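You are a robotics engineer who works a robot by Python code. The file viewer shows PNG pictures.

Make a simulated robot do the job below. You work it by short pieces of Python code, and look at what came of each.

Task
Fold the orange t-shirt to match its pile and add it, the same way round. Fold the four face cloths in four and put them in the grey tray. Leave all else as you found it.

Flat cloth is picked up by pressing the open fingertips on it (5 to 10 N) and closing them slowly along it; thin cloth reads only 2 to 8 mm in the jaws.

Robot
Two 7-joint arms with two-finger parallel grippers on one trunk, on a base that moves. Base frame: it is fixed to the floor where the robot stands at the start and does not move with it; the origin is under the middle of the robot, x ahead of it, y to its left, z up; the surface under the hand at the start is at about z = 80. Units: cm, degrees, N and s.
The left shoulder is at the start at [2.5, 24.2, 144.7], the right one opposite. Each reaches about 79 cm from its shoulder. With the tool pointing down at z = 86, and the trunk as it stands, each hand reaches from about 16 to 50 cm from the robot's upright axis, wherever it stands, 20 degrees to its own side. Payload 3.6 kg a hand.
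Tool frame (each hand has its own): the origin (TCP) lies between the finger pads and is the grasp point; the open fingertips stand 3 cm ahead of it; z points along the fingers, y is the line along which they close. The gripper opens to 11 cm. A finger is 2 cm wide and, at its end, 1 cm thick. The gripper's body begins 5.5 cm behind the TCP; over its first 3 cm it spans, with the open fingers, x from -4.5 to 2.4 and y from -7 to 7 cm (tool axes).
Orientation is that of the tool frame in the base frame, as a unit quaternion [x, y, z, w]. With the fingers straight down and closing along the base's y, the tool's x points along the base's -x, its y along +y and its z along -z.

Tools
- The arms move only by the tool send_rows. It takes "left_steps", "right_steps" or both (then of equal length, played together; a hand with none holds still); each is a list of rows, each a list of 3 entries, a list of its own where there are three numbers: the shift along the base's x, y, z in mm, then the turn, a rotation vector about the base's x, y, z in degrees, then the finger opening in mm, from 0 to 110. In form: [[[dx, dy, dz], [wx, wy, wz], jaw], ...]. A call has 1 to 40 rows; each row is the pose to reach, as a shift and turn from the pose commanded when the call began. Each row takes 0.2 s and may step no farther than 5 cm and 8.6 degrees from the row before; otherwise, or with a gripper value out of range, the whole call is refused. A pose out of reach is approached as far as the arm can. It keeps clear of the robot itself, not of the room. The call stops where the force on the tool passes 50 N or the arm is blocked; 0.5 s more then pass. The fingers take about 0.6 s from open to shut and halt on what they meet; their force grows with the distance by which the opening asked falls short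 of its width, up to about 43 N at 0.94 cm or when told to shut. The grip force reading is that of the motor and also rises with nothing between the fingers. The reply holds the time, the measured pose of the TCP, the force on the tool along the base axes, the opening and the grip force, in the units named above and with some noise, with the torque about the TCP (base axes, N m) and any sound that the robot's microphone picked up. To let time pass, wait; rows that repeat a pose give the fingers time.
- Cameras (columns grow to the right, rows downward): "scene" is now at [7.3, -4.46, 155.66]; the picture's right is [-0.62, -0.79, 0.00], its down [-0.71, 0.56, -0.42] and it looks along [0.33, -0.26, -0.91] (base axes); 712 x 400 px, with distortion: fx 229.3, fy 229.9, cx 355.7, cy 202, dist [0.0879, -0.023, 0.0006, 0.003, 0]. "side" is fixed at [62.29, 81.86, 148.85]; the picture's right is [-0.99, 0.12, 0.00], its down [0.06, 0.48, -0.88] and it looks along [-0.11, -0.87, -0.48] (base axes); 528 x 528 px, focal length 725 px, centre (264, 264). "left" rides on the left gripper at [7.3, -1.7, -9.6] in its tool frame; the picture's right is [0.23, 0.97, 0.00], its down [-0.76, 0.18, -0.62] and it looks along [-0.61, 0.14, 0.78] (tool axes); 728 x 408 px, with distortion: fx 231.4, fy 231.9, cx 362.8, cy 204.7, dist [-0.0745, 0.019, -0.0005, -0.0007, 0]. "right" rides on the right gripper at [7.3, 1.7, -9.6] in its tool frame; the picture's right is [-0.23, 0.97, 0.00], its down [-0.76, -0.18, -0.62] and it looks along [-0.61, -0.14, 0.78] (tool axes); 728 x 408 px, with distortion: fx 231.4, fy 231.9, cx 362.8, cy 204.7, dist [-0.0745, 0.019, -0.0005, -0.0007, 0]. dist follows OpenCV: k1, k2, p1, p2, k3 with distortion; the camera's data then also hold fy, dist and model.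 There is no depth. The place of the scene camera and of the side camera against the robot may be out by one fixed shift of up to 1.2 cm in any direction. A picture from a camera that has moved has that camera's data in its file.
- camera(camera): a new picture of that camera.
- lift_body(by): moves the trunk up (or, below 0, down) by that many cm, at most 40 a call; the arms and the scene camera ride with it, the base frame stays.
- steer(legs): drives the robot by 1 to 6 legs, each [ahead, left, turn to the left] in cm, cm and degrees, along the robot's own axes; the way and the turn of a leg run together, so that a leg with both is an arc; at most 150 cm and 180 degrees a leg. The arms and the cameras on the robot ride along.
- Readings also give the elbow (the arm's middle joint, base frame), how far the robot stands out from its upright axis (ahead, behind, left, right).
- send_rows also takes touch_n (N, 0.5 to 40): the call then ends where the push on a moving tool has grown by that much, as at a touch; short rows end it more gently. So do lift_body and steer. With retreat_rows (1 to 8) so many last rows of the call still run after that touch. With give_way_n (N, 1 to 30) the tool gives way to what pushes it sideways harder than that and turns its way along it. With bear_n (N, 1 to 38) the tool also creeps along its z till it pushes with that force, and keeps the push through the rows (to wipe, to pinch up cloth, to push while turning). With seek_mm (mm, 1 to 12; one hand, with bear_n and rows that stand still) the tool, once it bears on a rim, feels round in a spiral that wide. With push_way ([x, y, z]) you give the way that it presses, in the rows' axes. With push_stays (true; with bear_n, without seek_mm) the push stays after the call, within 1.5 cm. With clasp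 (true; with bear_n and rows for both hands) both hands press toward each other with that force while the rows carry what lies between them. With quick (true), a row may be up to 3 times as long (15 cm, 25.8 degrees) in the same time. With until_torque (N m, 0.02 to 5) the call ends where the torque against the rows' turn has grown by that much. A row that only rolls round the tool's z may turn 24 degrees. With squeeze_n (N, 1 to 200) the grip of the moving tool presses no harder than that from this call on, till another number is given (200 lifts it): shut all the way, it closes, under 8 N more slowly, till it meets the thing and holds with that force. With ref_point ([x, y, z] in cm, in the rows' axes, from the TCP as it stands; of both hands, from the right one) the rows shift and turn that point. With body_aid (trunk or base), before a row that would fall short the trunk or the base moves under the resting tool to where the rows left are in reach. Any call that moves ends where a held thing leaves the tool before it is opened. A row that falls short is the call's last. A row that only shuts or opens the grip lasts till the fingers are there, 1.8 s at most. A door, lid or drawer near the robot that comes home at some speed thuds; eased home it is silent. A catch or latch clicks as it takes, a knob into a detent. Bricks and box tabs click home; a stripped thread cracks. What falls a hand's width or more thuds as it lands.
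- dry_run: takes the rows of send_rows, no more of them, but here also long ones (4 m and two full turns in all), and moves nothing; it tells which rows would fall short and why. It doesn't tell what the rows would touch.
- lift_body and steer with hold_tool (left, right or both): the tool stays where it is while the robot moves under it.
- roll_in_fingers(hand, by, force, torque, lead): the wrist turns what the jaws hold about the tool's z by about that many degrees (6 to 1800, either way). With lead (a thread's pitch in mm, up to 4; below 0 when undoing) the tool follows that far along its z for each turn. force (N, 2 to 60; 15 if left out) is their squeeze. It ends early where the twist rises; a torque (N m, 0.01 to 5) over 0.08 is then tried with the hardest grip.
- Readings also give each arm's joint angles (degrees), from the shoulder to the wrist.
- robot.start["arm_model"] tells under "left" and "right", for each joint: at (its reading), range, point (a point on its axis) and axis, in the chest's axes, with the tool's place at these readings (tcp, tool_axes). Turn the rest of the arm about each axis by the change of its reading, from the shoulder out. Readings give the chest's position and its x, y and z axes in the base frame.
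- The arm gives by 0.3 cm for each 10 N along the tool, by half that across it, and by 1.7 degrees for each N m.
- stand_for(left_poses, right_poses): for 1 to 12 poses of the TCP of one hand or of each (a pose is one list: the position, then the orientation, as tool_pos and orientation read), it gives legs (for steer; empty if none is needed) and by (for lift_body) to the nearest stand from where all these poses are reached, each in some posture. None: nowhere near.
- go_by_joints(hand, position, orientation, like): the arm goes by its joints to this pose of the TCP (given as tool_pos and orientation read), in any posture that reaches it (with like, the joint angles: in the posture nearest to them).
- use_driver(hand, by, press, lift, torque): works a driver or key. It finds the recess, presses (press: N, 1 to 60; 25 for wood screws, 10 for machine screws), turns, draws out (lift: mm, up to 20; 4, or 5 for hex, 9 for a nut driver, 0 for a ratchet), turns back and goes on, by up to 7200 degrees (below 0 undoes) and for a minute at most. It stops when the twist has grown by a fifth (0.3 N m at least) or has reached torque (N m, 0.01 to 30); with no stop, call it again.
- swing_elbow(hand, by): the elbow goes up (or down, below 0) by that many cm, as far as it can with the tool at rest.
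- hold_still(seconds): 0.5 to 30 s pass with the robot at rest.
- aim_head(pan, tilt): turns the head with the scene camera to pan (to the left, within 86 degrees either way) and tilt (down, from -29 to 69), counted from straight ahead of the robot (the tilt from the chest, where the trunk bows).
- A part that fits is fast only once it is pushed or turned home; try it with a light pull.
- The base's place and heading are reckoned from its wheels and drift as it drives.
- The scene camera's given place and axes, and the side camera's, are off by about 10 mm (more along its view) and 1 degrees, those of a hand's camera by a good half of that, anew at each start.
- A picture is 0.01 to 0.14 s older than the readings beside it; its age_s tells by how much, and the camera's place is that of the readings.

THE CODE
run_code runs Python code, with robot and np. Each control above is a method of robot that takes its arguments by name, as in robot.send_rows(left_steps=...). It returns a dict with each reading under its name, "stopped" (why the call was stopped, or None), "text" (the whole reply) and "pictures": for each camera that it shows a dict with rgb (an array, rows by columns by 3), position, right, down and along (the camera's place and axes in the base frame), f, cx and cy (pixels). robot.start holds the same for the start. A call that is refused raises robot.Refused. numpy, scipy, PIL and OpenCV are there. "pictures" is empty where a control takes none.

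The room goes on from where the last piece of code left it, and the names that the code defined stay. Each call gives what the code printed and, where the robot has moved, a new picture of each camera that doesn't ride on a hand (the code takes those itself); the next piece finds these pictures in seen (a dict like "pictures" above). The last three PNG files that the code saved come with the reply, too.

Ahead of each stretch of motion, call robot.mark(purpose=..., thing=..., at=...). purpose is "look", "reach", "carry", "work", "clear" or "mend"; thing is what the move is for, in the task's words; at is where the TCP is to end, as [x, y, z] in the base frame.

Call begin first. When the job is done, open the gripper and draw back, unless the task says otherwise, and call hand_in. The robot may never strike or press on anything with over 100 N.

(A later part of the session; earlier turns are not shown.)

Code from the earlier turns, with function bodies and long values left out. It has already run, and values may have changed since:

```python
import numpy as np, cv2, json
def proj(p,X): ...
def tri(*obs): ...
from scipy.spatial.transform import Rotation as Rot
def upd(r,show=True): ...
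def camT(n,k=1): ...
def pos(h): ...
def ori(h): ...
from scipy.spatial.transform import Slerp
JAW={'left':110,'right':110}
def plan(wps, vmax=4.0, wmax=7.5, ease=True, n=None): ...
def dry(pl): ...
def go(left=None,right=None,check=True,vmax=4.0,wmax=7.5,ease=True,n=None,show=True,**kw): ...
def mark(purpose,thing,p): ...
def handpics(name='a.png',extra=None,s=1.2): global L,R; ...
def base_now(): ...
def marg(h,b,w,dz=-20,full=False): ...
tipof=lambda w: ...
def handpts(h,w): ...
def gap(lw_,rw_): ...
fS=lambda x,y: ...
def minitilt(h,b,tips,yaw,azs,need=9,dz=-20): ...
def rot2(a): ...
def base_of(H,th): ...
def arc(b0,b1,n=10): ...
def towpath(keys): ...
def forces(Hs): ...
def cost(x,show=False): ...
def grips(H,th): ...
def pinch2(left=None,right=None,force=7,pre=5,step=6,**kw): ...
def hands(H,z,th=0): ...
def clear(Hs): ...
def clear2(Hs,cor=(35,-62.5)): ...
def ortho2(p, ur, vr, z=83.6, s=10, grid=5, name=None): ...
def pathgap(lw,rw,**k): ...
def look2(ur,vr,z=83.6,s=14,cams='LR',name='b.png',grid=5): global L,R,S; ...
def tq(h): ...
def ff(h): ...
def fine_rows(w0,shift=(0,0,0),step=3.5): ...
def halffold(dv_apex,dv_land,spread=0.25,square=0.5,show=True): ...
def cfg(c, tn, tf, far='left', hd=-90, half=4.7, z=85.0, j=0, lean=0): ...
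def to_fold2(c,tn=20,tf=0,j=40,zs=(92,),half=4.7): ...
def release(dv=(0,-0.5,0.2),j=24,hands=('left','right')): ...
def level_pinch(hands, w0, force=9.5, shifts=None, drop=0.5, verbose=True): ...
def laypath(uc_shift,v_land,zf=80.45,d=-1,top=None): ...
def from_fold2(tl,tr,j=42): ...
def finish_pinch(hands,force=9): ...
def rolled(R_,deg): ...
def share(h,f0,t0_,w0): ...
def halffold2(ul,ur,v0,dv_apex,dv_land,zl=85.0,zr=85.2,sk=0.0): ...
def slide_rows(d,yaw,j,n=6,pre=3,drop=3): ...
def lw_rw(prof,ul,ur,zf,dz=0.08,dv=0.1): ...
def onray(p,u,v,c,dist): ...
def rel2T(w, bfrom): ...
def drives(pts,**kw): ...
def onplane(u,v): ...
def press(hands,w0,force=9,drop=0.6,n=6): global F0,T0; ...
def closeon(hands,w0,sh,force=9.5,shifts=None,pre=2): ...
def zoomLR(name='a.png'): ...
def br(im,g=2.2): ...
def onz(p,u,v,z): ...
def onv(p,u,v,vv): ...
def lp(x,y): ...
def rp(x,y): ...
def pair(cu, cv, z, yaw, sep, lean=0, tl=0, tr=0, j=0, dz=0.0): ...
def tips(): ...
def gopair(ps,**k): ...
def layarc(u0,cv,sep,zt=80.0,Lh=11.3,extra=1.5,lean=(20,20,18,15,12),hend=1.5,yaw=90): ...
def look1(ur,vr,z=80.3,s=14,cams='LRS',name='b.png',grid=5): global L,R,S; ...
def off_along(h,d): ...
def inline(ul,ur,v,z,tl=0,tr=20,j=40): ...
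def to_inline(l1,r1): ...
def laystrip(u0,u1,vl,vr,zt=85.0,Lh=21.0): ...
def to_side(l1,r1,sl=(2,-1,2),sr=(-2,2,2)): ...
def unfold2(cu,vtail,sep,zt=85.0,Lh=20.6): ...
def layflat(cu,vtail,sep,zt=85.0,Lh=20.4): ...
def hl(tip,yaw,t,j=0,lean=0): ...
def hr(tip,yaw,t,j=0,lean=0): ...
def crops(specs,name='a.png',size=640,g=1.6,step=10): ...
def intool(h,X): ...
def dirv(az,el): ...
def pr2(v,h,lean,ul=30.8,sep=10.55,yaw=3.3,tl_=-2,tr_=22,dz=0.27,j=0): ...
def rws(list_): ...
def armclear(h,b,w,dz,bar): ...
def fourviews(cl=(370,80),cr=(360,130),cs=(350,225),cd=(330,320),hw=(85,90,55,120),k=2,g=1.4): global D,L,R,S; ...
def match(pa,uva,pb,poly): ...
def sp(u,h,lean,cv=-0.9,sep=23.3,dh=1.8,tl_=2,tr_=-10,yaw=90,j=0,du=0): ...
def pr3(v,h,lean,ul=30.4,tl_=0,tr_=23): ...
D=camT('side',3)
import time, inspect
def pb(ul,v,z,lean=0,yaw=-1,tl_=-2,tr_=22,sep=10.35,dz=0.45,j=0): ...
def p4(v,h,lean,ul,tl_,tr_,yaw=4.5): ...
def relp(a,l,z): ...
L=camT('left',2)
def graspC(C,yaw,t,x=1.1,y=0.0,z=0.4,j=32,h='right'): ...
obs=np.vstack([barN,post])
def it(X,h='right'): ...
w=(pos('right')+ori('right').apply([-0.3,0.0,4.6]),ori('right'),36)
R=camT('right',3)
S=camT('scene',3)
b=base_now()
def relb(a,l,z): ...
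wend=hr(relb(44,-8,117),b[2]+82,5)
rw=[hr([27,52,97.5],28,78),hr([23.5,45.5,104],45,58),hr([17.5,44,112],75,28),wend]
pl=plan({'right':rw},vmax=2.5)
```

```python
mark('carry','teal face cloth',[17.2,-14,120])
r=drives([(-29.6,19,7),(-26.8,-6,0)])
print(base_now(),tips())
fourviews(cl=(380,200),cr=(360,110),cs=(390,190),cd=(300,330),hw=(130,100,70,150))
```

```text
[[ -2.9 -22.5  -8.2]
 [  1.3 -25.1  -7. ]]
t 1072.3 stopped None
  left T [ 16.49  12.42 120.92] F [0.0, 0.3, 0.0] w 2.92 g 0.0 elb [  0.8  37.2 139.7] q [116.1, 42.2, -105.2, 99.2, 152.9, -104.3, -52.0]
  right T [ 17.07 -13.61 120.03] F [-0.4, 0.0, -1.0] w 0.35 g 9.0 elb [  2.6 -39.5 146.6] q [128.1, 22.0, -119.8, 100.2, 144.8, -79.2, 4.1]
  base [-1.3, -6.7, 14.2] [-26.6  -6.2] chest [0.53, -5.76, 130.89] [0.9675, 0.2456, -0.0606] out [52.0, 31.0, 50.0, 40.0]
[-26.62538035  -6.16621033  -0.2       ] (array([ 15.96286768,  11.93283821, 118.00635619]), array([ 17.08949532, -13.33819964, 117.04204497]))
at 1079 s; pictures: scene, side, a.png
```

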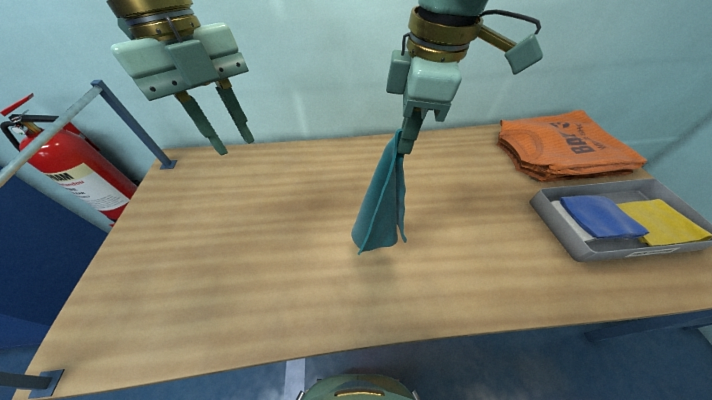

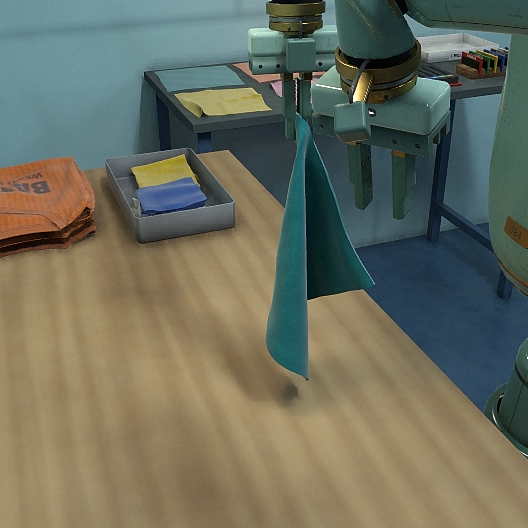

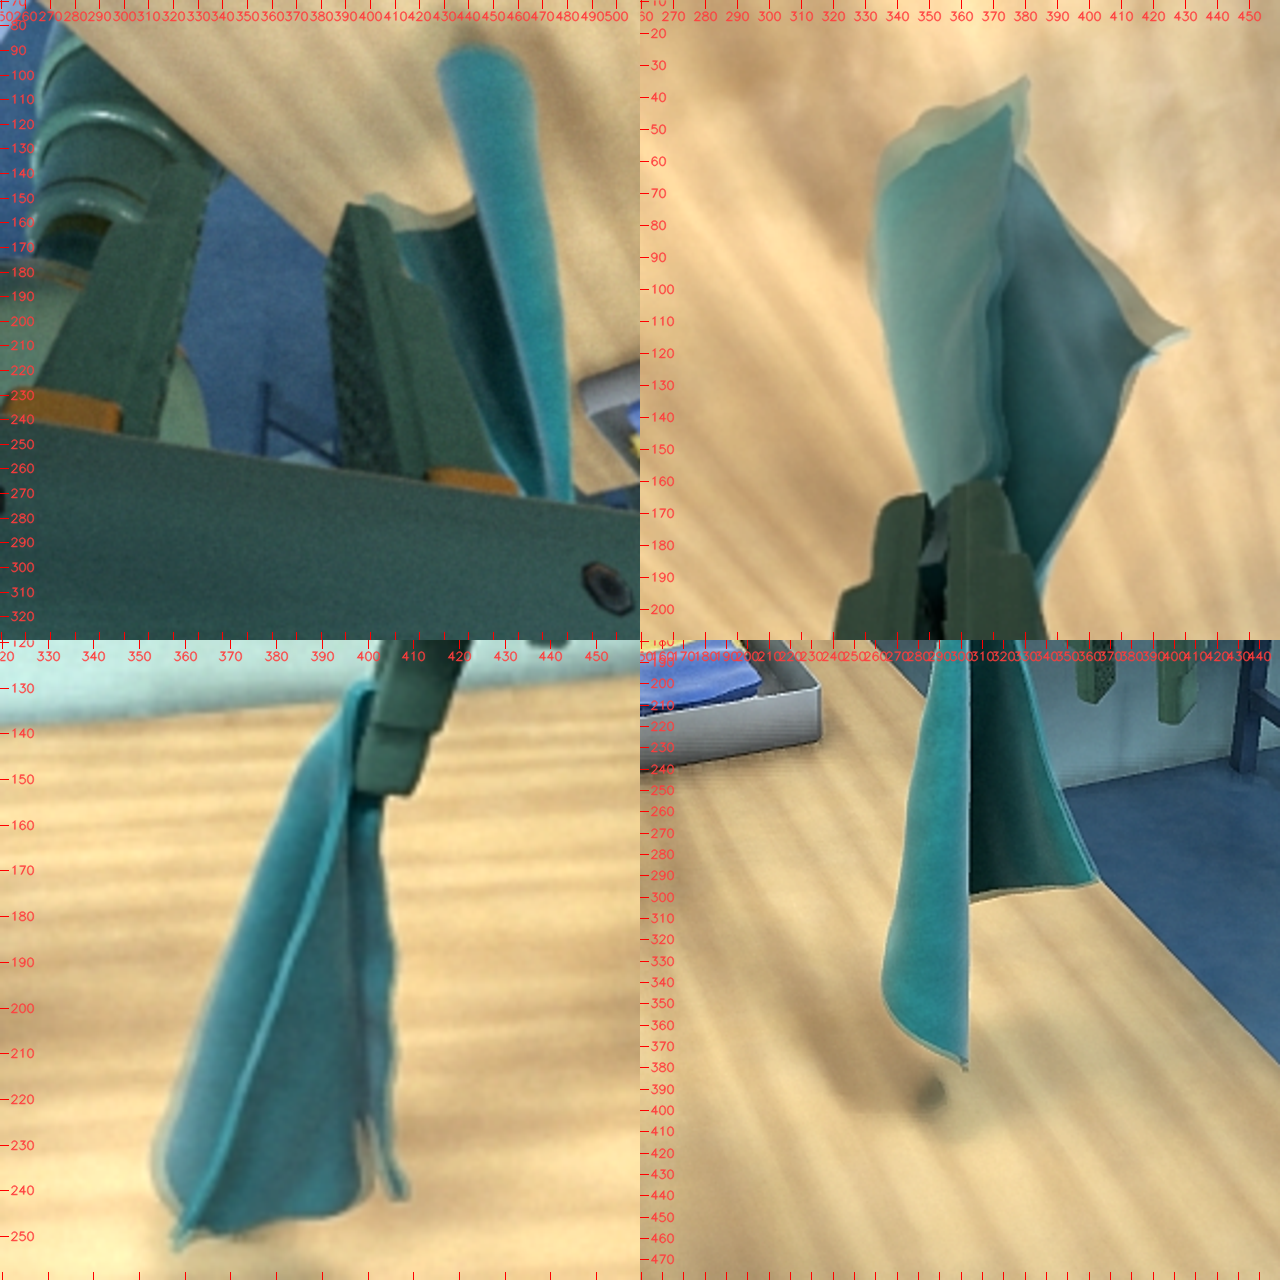

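```python
time.sleep(3)
fourviews(cl=(440,140),cr=(390,110),cs=(380,220),cd=(310,330),hw=(80,80,45,90),k=2)
```

```text
at 1082 s; pictures: a.png
```

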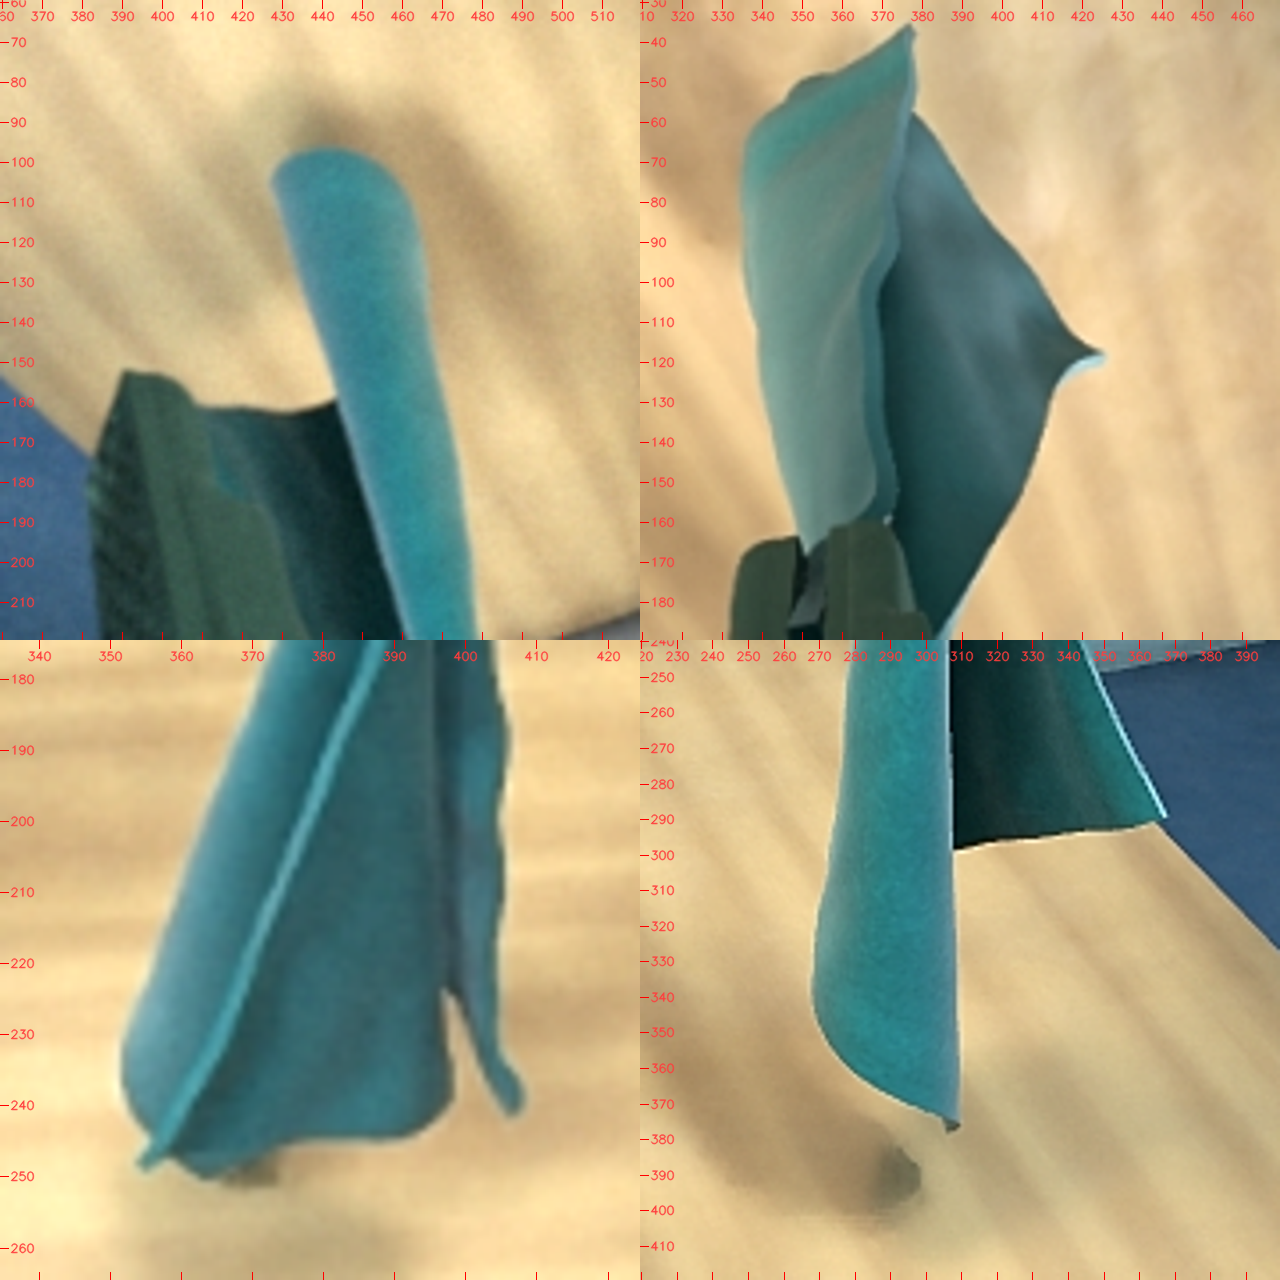

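```python
A,e=tri((R,425,118.5),(S,354.5,248.3)); print('A',np.round(A,1),e)
B,e=tri((R,378,36),(S,407,241)); print('B',np.round(B,1),e)
print(np.round(proj(L,A),0),np.round(proj(D,A),0),np.round(proj(L,B),0),np.round(proj(D,B),0),np.round(proj(D,tips()[1])))
S2=camT('scene'); time.sleep(0.3); S3=camT('scene'); time.sleep(0.3); S4=camT('scene')
crops([(S2,(380,220),45),(S3,(380,220),45),(S4,(380,220),45)],size=500,g=1.2)
```

```text
A [ 9.5 -5.8 97.9] [0.02043532533274142, 0.020435325332743923]
B [ 12.4 -17.4  95.9] [0.21218183870073318, 0.21218183870073834]
[398. 163.] [410. 287.] [437. 187.] [351. 264.] [340. 140.]
at 1082 s; pictures: a.png
```

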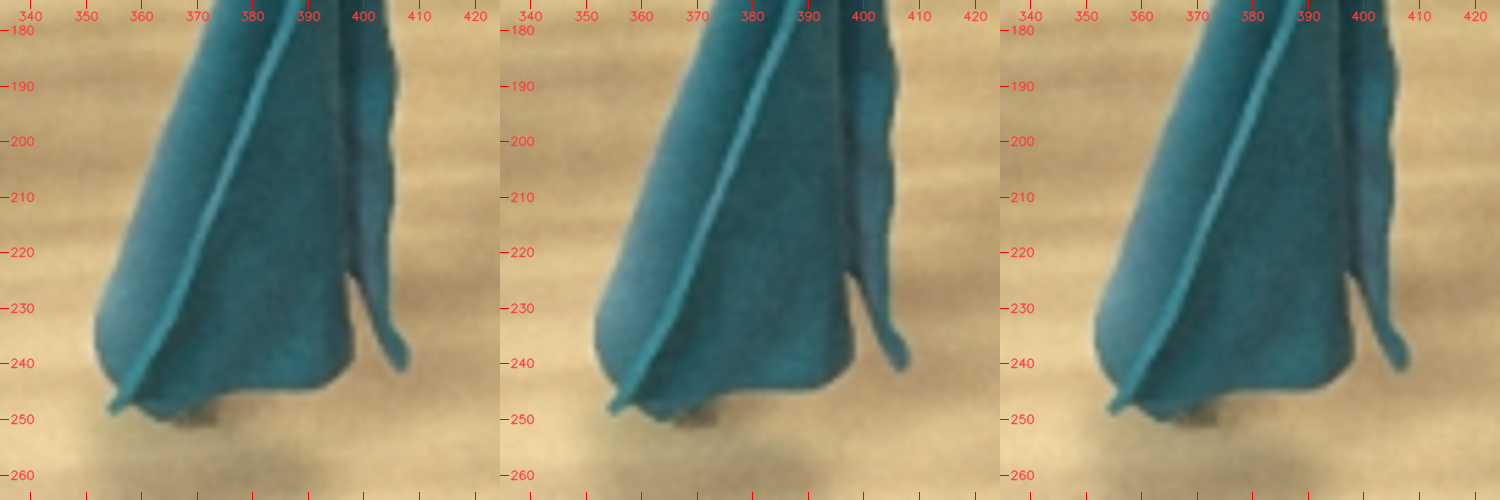

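```python
polyH=[(356,247),(375,245),(392,244),(398,238),(397,224)]
for q in ((416,113),(406,96),(393,79),(381,61)):
    X,e,qq=match(R,q,S,polyH); print('hem',np.round(X,1),round(e,2),np.round(qq))
polyE=[(354.5,248.3),(366,230),(373,210),(380,192),(388,175)]
for q in ((413,127),(407,147),(397,168)):
    X,e,qq=match(R,q,S,polyE); print('edge',np.round(X,1),round(e,2),np.round(qq))
b=base_now()
def graspL(C,yaw,t,x=1.3,y=0.0,z=0.4,j=30):
    R_=hl([0,0,0],yaw,t)[1]; return (C-R_.apply([x,y,z]),R_,j)
for yaw in (110,120,130,140):
    w=graspL(A,yaw,-60); w0=(w[0]-w[1].apply([0,0,1])*7,w[1],30)
    print(yaw,marg('left',b,w,dz=-14,full=True),round(float(marg('left',b,w0,dz=-14)),1),round(gap(w,(pos('right'),ori('right'),0)),1))
```

```text
hem [10.4 -6.6 96.8] 0.0 [358. 247.]
hem [11.1 -9.1 96. ] 0.01 [369. 246.]
hem [ 12.1 -11.5  94.5] 0.02 [379. 245.]
hem [ 13.  -13.9  93. ] 0.01 [388. 244.]
edge [ 11.9  -8.6 104.4] 0.01 [369. 222.]
edge [ 13.3 -10.  110.3] 0.01 [378. 197.]
edge [ 14.5 -11.3 114.6] 0.1 [388. 175.]
110 (np.float64(23.977117611115887), array([  4.,  13., -27., 120.,  69., -76., -17.]), array([-19.6,  23.5,  99.9]), np.float64(35.1)) 13.2 16.6
120 (np.float64(20.45145323402585), array([  1.,  13., -29., 124.,  55., -69.,  -8.]), array([-21.4,  23.4,  99.8]), np.float64(33.6)) 7.8 17.1
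130 (np.float64(18.083224535945476), array([  2.,  17., -38., 126.,  35., -62.,  11.]), array([-20.9,  25.6, 100.2]), np.float64(32.5)) 4.1 17.5
140 (np.float64(17.00550696953934), array([ 11.,  25., -53., 127.,  14., -63.,  44.]), array([-16.8,  28.9, 101.7]), np.float64(32.1)) 2.3 17.5
at 1082 s; pictures: none, as the robot has not moved
```

```python
w=graspL(A,118,-59); w0=(w[0]-w[1].apply([0,0,1])*6,w[1],32)
lw=[hl([9.5,6.5,108],85,-38,32),w0]
pl=plan({'left':lw},vmax=3.2); t_=dry(pl); print(t_,np.round(w0[0],1))
if 'every row' in t_:
    mark('reach','teal face cloth',w[0])
    r=go(left=lw,vmax=3.2)
    L=camT('left',2); cl=np.array(proj(L,A)).ravel()[:2]; print(cl)
    fourviews(cl=cl+[0,30],cr=(420,120),cs=(352,245),cd=(370,280),hw=(90,60,35,70),k=2)
```

```text
every row is in reach [  7.3  -1.6 102.4]
t 1085.1 stopped None
  left T [  7.21  -1.65 102.41] F [1.3, -1.0, -1.6] w 3.22 g 0.0 elb [ -6.2  40.8 116.2] q [51.6, 51.2, -87.7, 133.0, 26.6, -38.6, 49.9]
  right T [ 17.11 -13.71 120.04] F [-0.2, -0.5, -1.0] w 0.35 g 10.1 elb [  2.6 -39.5 146.6] q [128.3, 22.1, -119.7, 100.2, 144.9, -79.3, 4.1]
  base [-1.31, -6.67, 14.3] [-26.6  -6.1] chest [0.59, -5.86, 130.8] [0.9674, 0.2457, -0.0613] out [50.0, 31.0, 53.0, 40.0]
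   {"left joints allow a turn about the tool's z of": [300.0, -180.0]}
[367.15478154 117.57310184]
at 1085 s; pictures: scene, side, a.png
```

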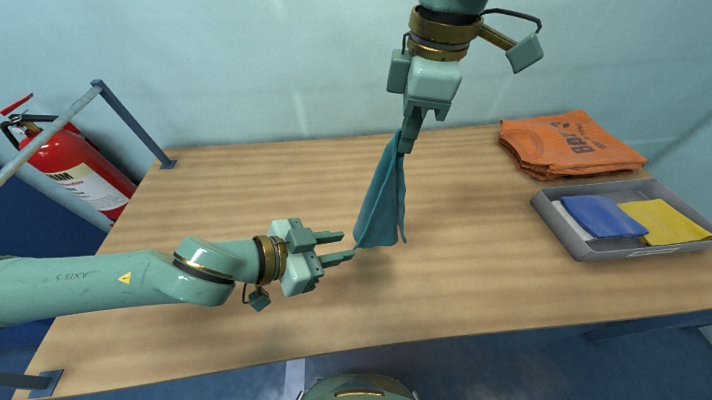

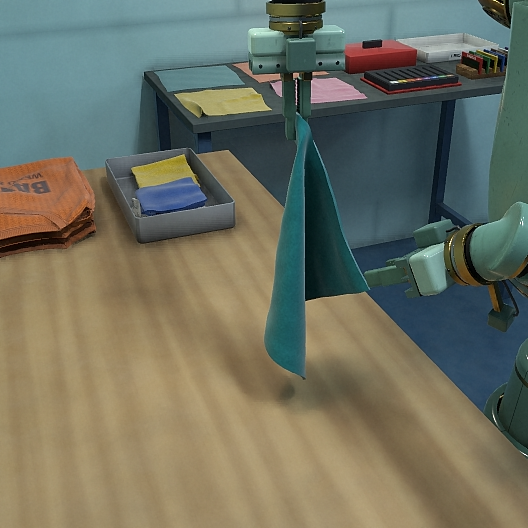

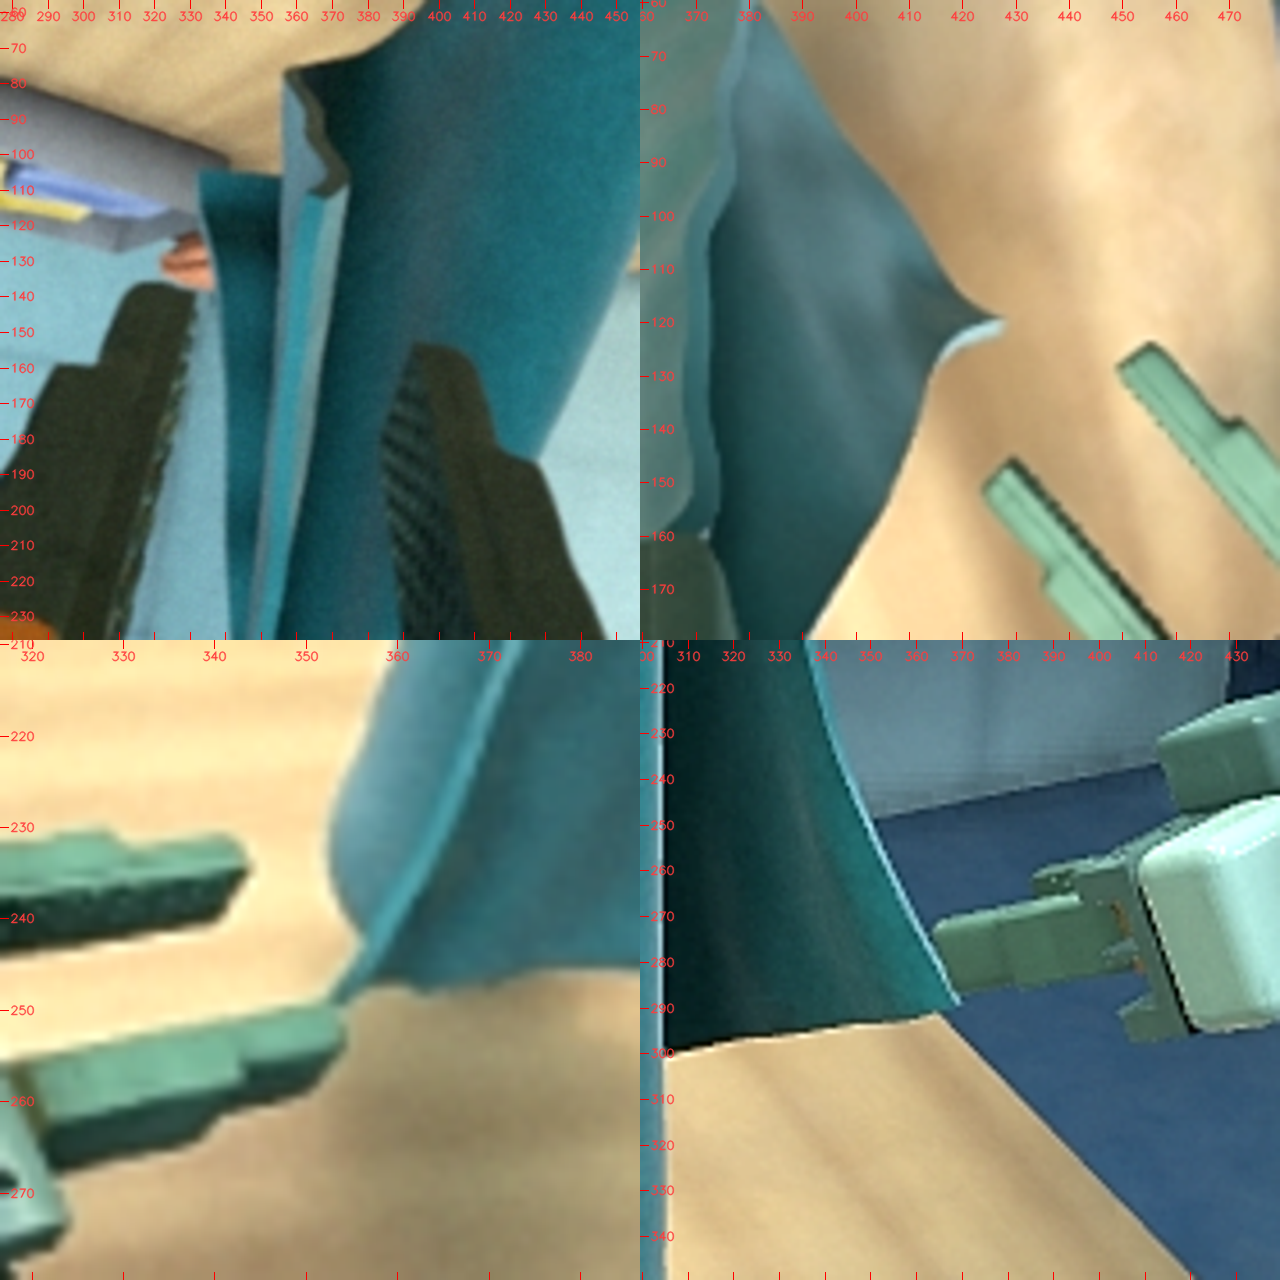

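```python
A2,e=tri((L,367,111.5),(R,427.5,120)); print(np.round(A2,2),e,intool('left',A2))
A3,e=tri((L,367,111.5),(S,353.3,249)); print(np.round(A3,2),e,intool('left',A3))
# where the right camera sees the left fingertips against where they are told to be
for y in (-2.1,2.1):
    X=pos('left')+ori('left').apply([-1,y,3]); print(np.round(proj(R,X),1),np.round(proj(S,X),1))
```

```text
[ 9.18 -5.4  97.73] [0.025104153383492228, 0.025104153383492513] [ 1.83 -0.01  6.05]
[ 9.4  -5.61 97.69] [0.1039406803568574, 0.10394068035686559] [1.71 0.09 6.32]
[453.3 126.7] [352.3 252.6]
[427.9 148.6] [342.3 235.3]
at 1085 s; pictures: none, as the robot has not moved
```

```python
w=(pos('left')+ori('left').apply([0.6,0.0,5.7]),ori('left'),30)
mark('reach','teal face cloth',w[0])
r=go(left=[w],vmax=2,show=False)
r=upd(robot.send_rows(left_steps=rws([(0,0,0,j) for j in (22,14,8,0,0)])),True); JAW['left']=0
fourviews(cl=(360,170),cr=(420,120),cs=(362,240),cd=(360,280),hw=(90,60,35,70),k=2)
```

```text
t 1088.2 stopped None
  left T [ 9.45 -5.76 98.93] F [1.4, -1.1, -1.5] w 0.3 g 27.6 elb [ -4.2  36.6 113.1] q [49.4, 41.1, -87.5, 122.1, 24.4, -37.6, 49.1]
  right T [ 17.11 -13.71 120.03] F [-0.4, -0.4, -1.1] w 0.35 g 9.4 elb [  2.6 -39.5 146.5] q [128.3, 22.1, -119.7, 100.2, 144.9, -79.3, 4.1]
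  base [-1.31, -6.67, 14.2] [-26.6  -6.1] chest [0.59, -5.86, 130.8] [0.9674, 0.2456, -0.0613] out [50.0, 31.0, 49.0, 40.0]
   {'left_mean force': [1.21, -0.95, -1.55], 'right_mean force': [-0.34, -0.43, -1.05], "left joints allow a turn about the tool's z of": [310.0, -190.0]}
at 1088 s; pictures: scene, side, a.png
```

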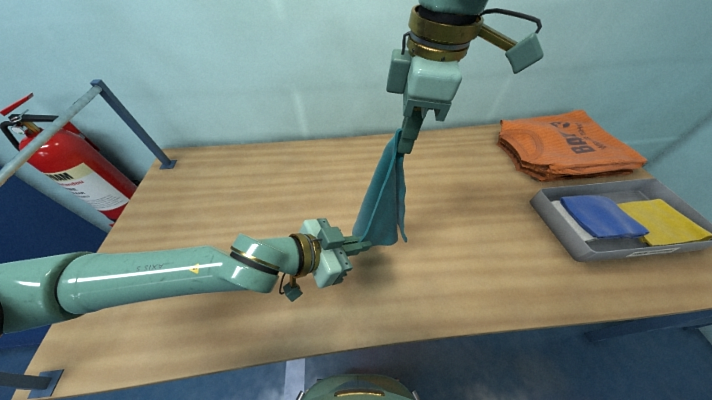

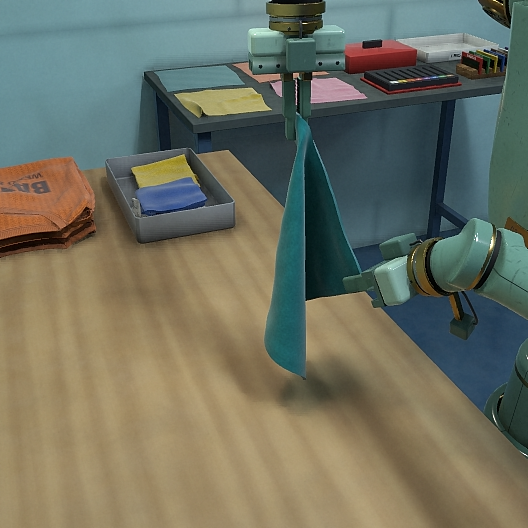

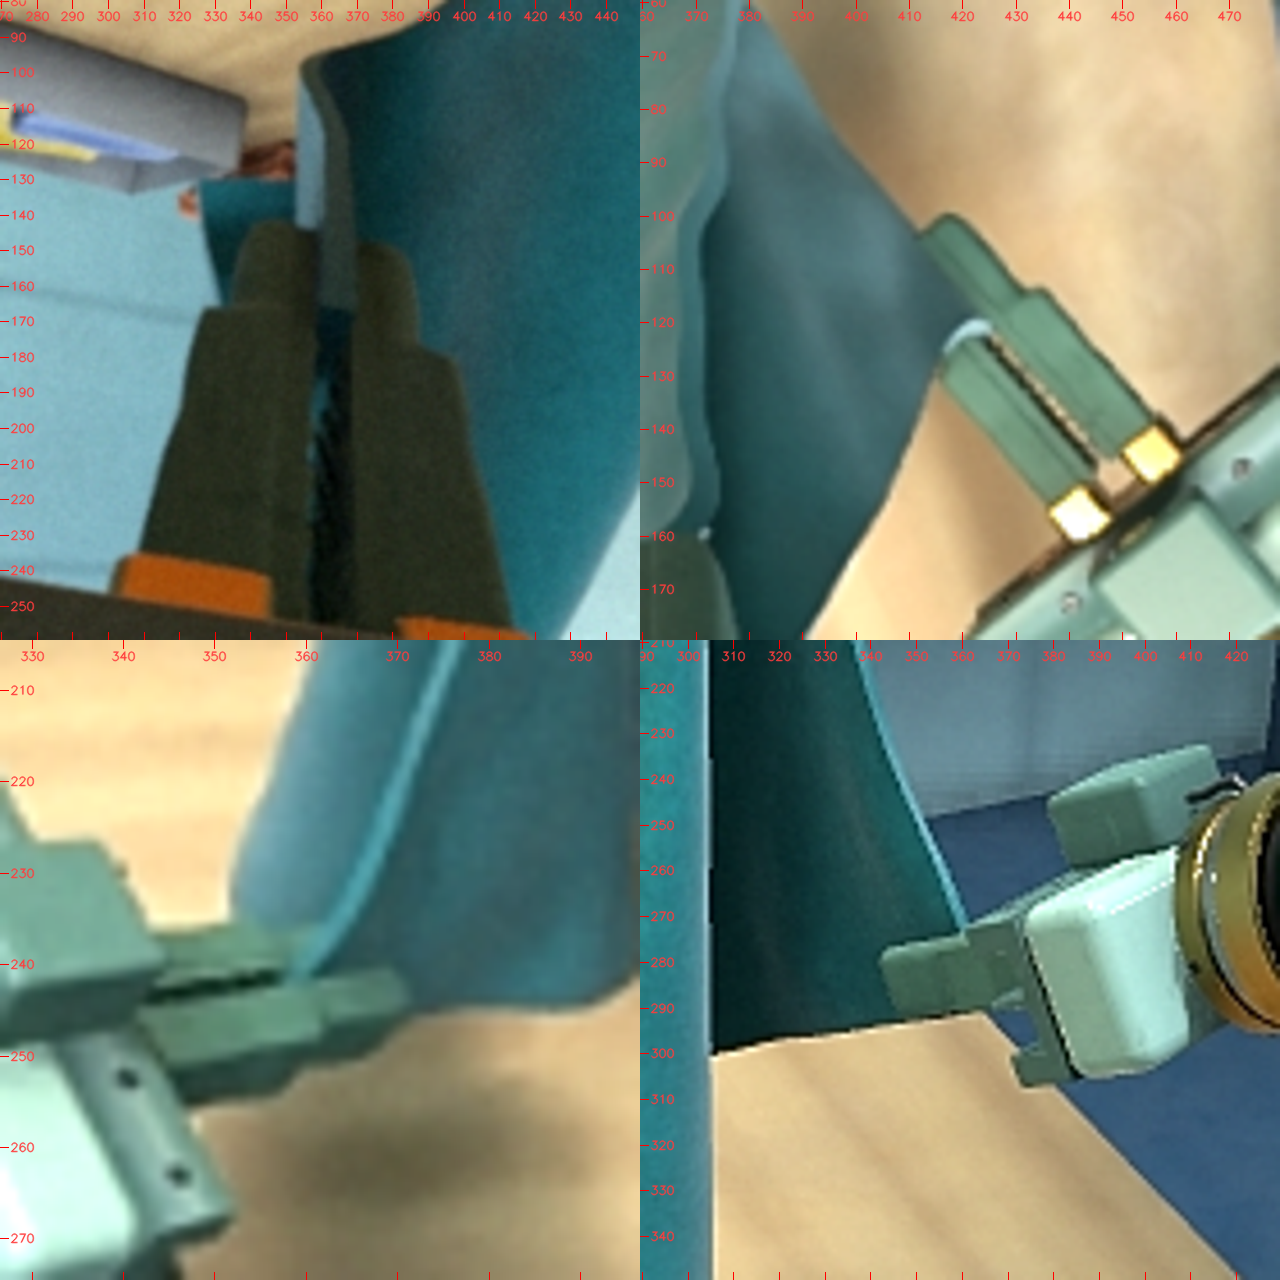

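```python
cvT=-6.0
def spT(u,h,lean,sep=24.0,cv=None,yaw=90,tl_=0,tr_=-7,j=0,du=0,dh=0): return sp(u,h,lean,cv=cvT if cv is None else cv,sep=sep,dh=dh,tl_=tl_,tr_=tr_,yaw=yaw,j=j,du=du)
e=spT(7.5,29.5,0)
p0l,p0r=pos('left'),pos('right'); d0=p0l-p0r; d1=e[0][0]-e[1][0]
ps=[]
for f in (0.25,0.5,0.75):
    a=d0/np.linalg.norm(d0); c=d1/np.linalg.norm(d1); om=np.arccos(a@c); d=(np.sin((1-f)*om)*a+np.sin(f*om)*c)/np.sin(om)*23.0
    pr_=p0r*(1-f)+e[1][0]*f
    ps.append(((pr_+d,Slerp([0,1],Rot.concatenate([ori('left'),e[0][1]]))(f),0),(pr_,Slerp([0,1],Rot.concatenate([ori('right'),e[1][1]]))(f),0)))
ps.append(e)
print([(np.round(p[0][0],1),np.round(p[1][0],1)) for p in ps])
pl=plan({'left':[p[0] for p in ps],'right':[p[1] for p in ps]},vmax=2.5)
print(dry(pl),[round(float(np.linalg.norm(a[0]-c[0])),1) for a,c in zip(pl['left'],pl['right'])])
```

```text
[(array([  8.4,  -0.8, 100.9]), array([ 14.7, -14.7, 118.1])), (array([  7.8,   3.1, 103.8]), array([ 12.3, -15.7, 116.3])), (array([  7.5,   5.3, 107.8]), array([  9.9, -16.7, 114.4])), (array([  7.5,   6. , 112.5]), array([  7.5, -17.6, 112.5]))]
every row is in reach [23.6, 23.3, 23.0, 23.0, 23.0, 23.0, 23.0, 23.0, 23.2, 23.5, 23.6]
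at 1088 s; pictures: scene, side
```

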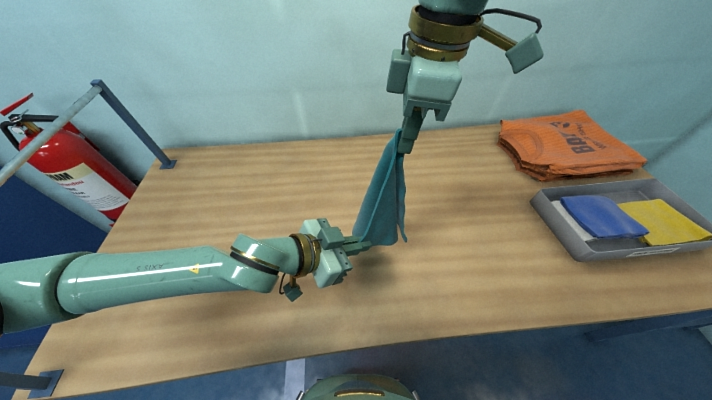

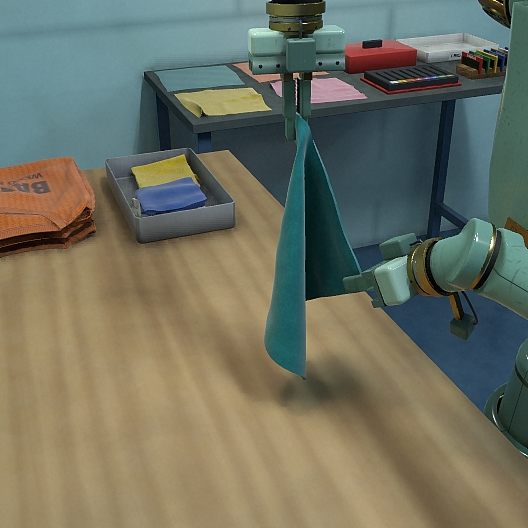

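```python
mark('work','teal face cloth',e[0][0])
r=gopair(ps,vmax=2.2,wmax=6)
time.sleep(1.5)
handpics()
```

```text
t 1091.4 stopped None
  left T [  7.46   6.02 112.55] F [0.3, -0.3, -1.2] w 0.3 g 28.2 elb [  3.4  33.7 139.1] q [113.3, 34.6, -109.8, 126.3, 124.3, -88.0, 23.5]
  right T [  7.48 -17.7  112.48] F [-0.2, -0.2, -0.2] w 0.35 g 9.0 elb [  2.5 -39.5 146.8] q [129.1, 21.8, -126.8, 123.8, 129.2, -73.7, 16.0]
  base [-1.31, -6.67, 14.2] [-26.6  -6.1] chest [0.61, -5.88, 130.87] [0.9674, 0.2457, -0.0609] out [40.0, 31.0, 46.0, 40.0]
   {"left joints allow a turn about the tool's z of": [240.0, -180.0], "right joints allow a turn about the tool's z of": [180.0, -240.0]}
at 1093 s; pictures: scene, side, a.png
```

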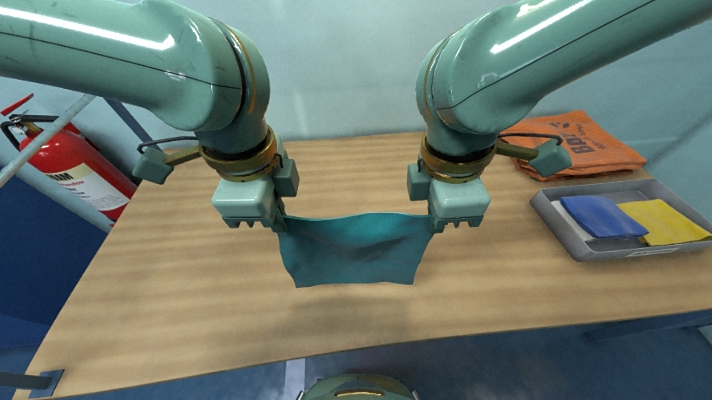

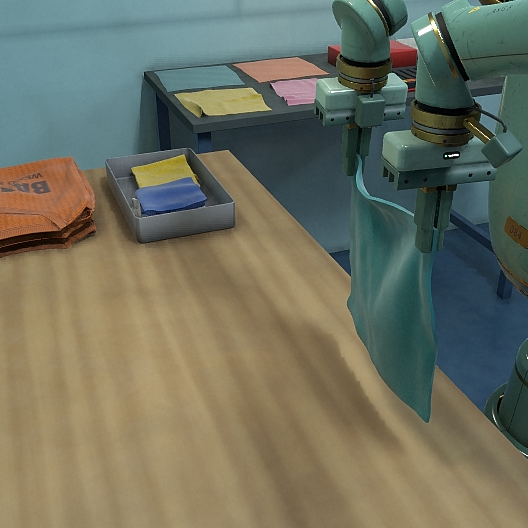

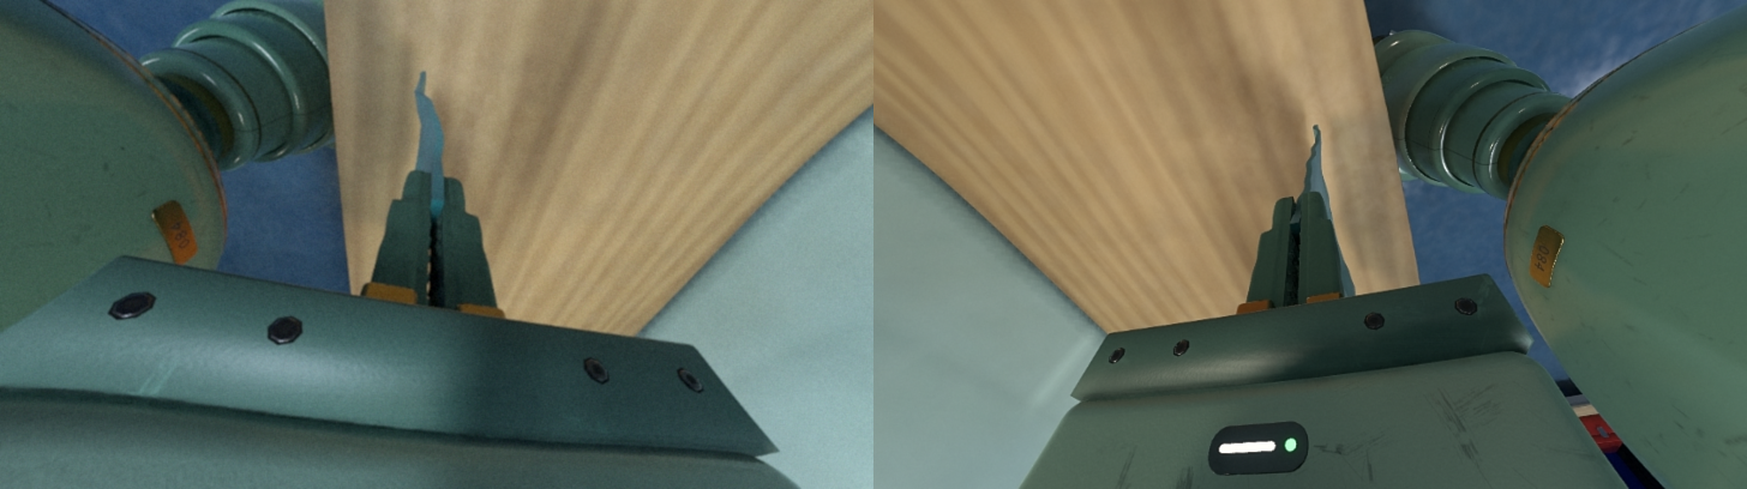

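```python
S=camT('scene',2)
XL,e1=tri((L,352.5,59),(S,297,287.3)); XR,e2=tri((R,368.7,104),(S,413,284.3)); print(np.round(XL,1),e1,np.round(XR,1),e2,tips())
crops([(S,(355,250),90)],size=900,g=1.3)
```

```text
[ 5.8  7.9 85.8] [0.06775044001982784, 0.06775044001982838] [  6.1 -19.2  87.1] [0.47098782831589364, 0.4709878283158889] (array([  7.46459244,   6.01985639, 109.55001201]), array([  7.47944645, -18.05421873, 109.50102542]))
at 1093 s; pictures: a.png
```

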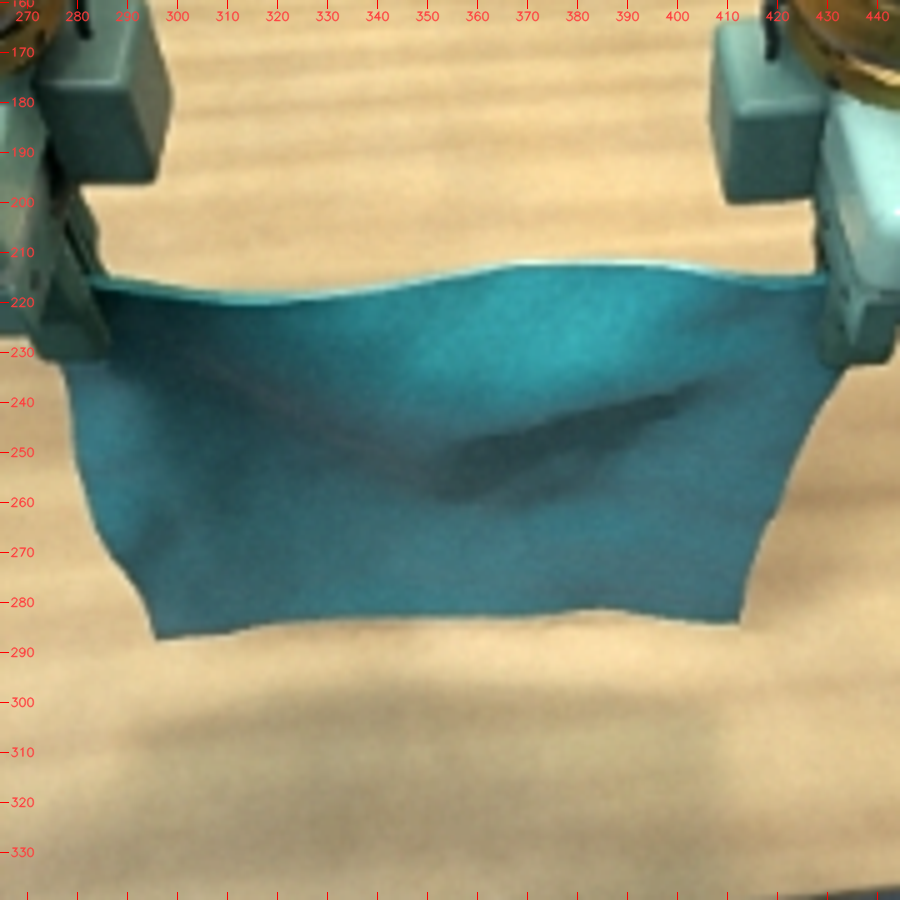

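```python
ps=[spT(7.8,25.8,12,sep=24.4),spT(9.8,23.6,18,sep=24.6),spT(14,21.0,22,sep=24.6),spT(19,17.6,22,sep=24.6),spT(24.0,13.6,16,sep=24.6)]
t_=dry(plan({'left':[p[0] for p in ps],'right':[p[1] for p in ps]},vmax=2.0)); print(t_)
if 'every row' in t_:
    mark('work','teal face cloth',ps[-1][0][0])
    r=gopair(ps,vmax=2.0)
    look1((-2,30),(-26,14),z=80.2,s=14)
```

```text
every row is in reach
t 1096.9 stopped None
  left T [24.87  6.3  96.36] F [-0.1, -0.3, -0.6] w 0.3 g 29.0 elb [  7.9  21.9 124.8] q [84.1, 11.9, -107.7, 52.6, 135.0, -97.5, -21.6]
  right T [ 24.87 -17.85  96.4 ] F [-0.4, 0.1, -0.5] w 0.35 g 9.5 elb [  8.1 -30.9 125.5] q [85.8, 6.4, -113.7, 48.5, 137.2, -100.7, -20.0]
  base [-1.31, -6.67, 14.2] [-26.6  -6.1] chest [0.63, -5.86, 130.87] [0.9674, 0.2456, -0.0611] out [63.0, 31.0, 35.0, 33.0]
   {"left joints allow a turn about the tool's z of": [160.0, -210.0], "right joints allow a turn about the tool's z of": [200.0, -160.0]}
at 1097 s; pictures: scene, side, b.png
```

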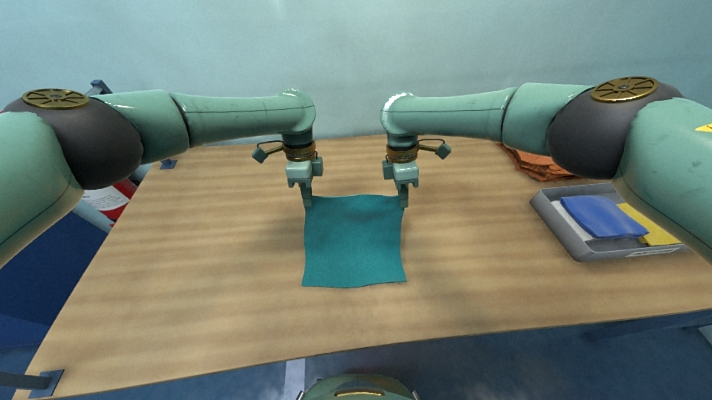

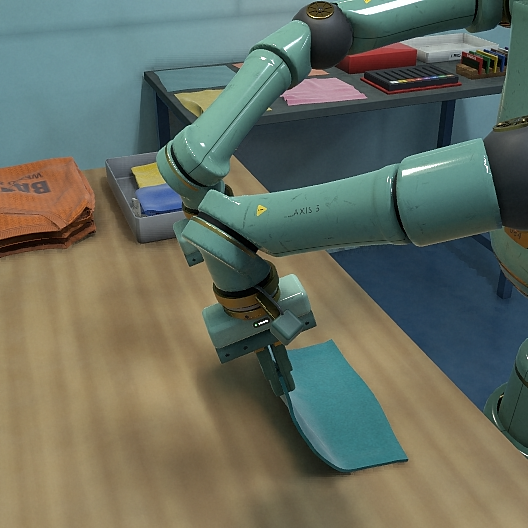

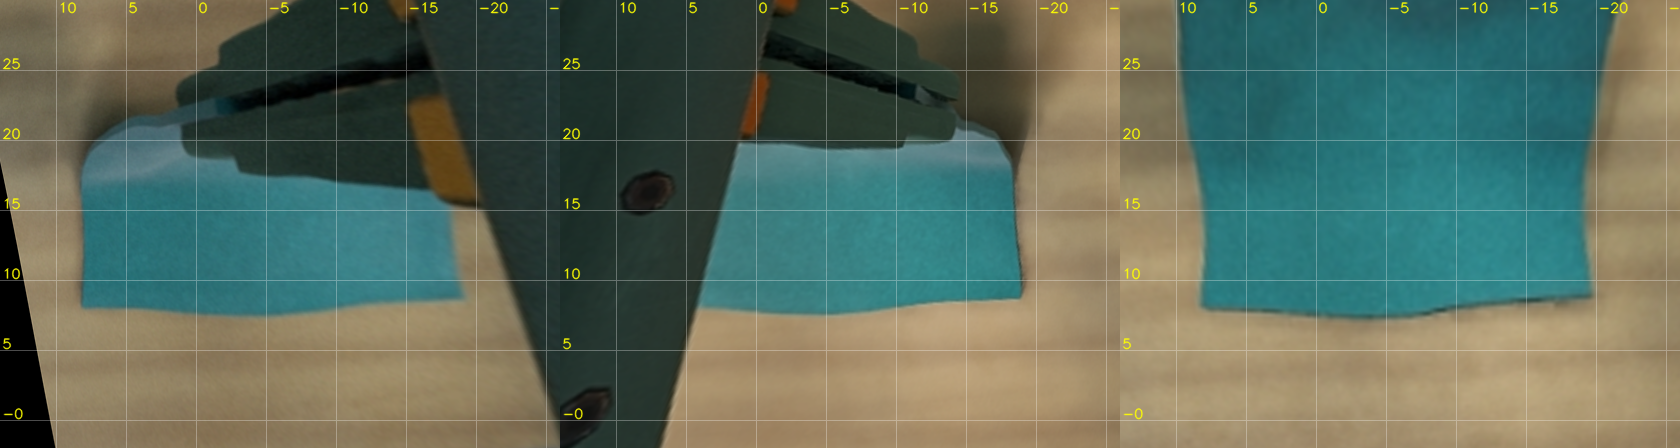

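```python
cvT=-5.6
ps=[spT(21.8,11.2,2,sep=24.6,du=0.2),spT(17.6,9.7,-14,sep=24.6,du=0.4),spT(14.0,7.0,-24,sep=24.6,du=0.55),spT(11.7,3.9,-30,sep=24.6,du=0.6),spT(10.7,1.8,-30,sep=24.6,du=0.6)]
t_=dry(plan({'left':[p[0] for p in ps],'right':[p[1] for p in ps]},vmax=2.0)); print(t_)
if 'every row' in t_:
    mark('work','teal face cloth',ps[-1][0][0])
    r=gopair(ps,vmax=1.9,wmax=6)
    print(tips())
    look1((0,28),(-26,14),z=80.6,s=14)
```

```text
every row is in reach
t 1100.5 stopped None
  left T [ 9.2   6.67 84.49] F [0.5, -0.7, -1.1] w 0.3 g 27.7 elb [  2.6  30.6 116.8] q [67.8, 27.7, -124.0, 110.6, 39.8, -83.9, 50.0]
  right T [  9.79 -17.57  84.46] F [0.0, -0.3, -0.2] w 0.35 g 9.5 elb [  4.3 -38.7 117.4] q [70.5, 20.2, -126.3, 106.6, 50.3, -90.7, 54.5]
  base [-1.31, -6.67, 14.2] [-26.6  -6.1] chest [0.6, -5.89, 130.86] [0.9675, 0.2456, -0.0608] out [39.0, 31.0, 44.0, 40.0]
   {"left joints allow a turn about the tool's z of": [240.0, -220.0], "right joints allow a turn about the tool's z of": [200.0, -240.0]}
(array([10.70852706,  6.67493429, 81.89587907]), array([ 11.27840509, -17.93117401,  81.87884817]))
at 1100 s; pictures: scene, side, b.png
```

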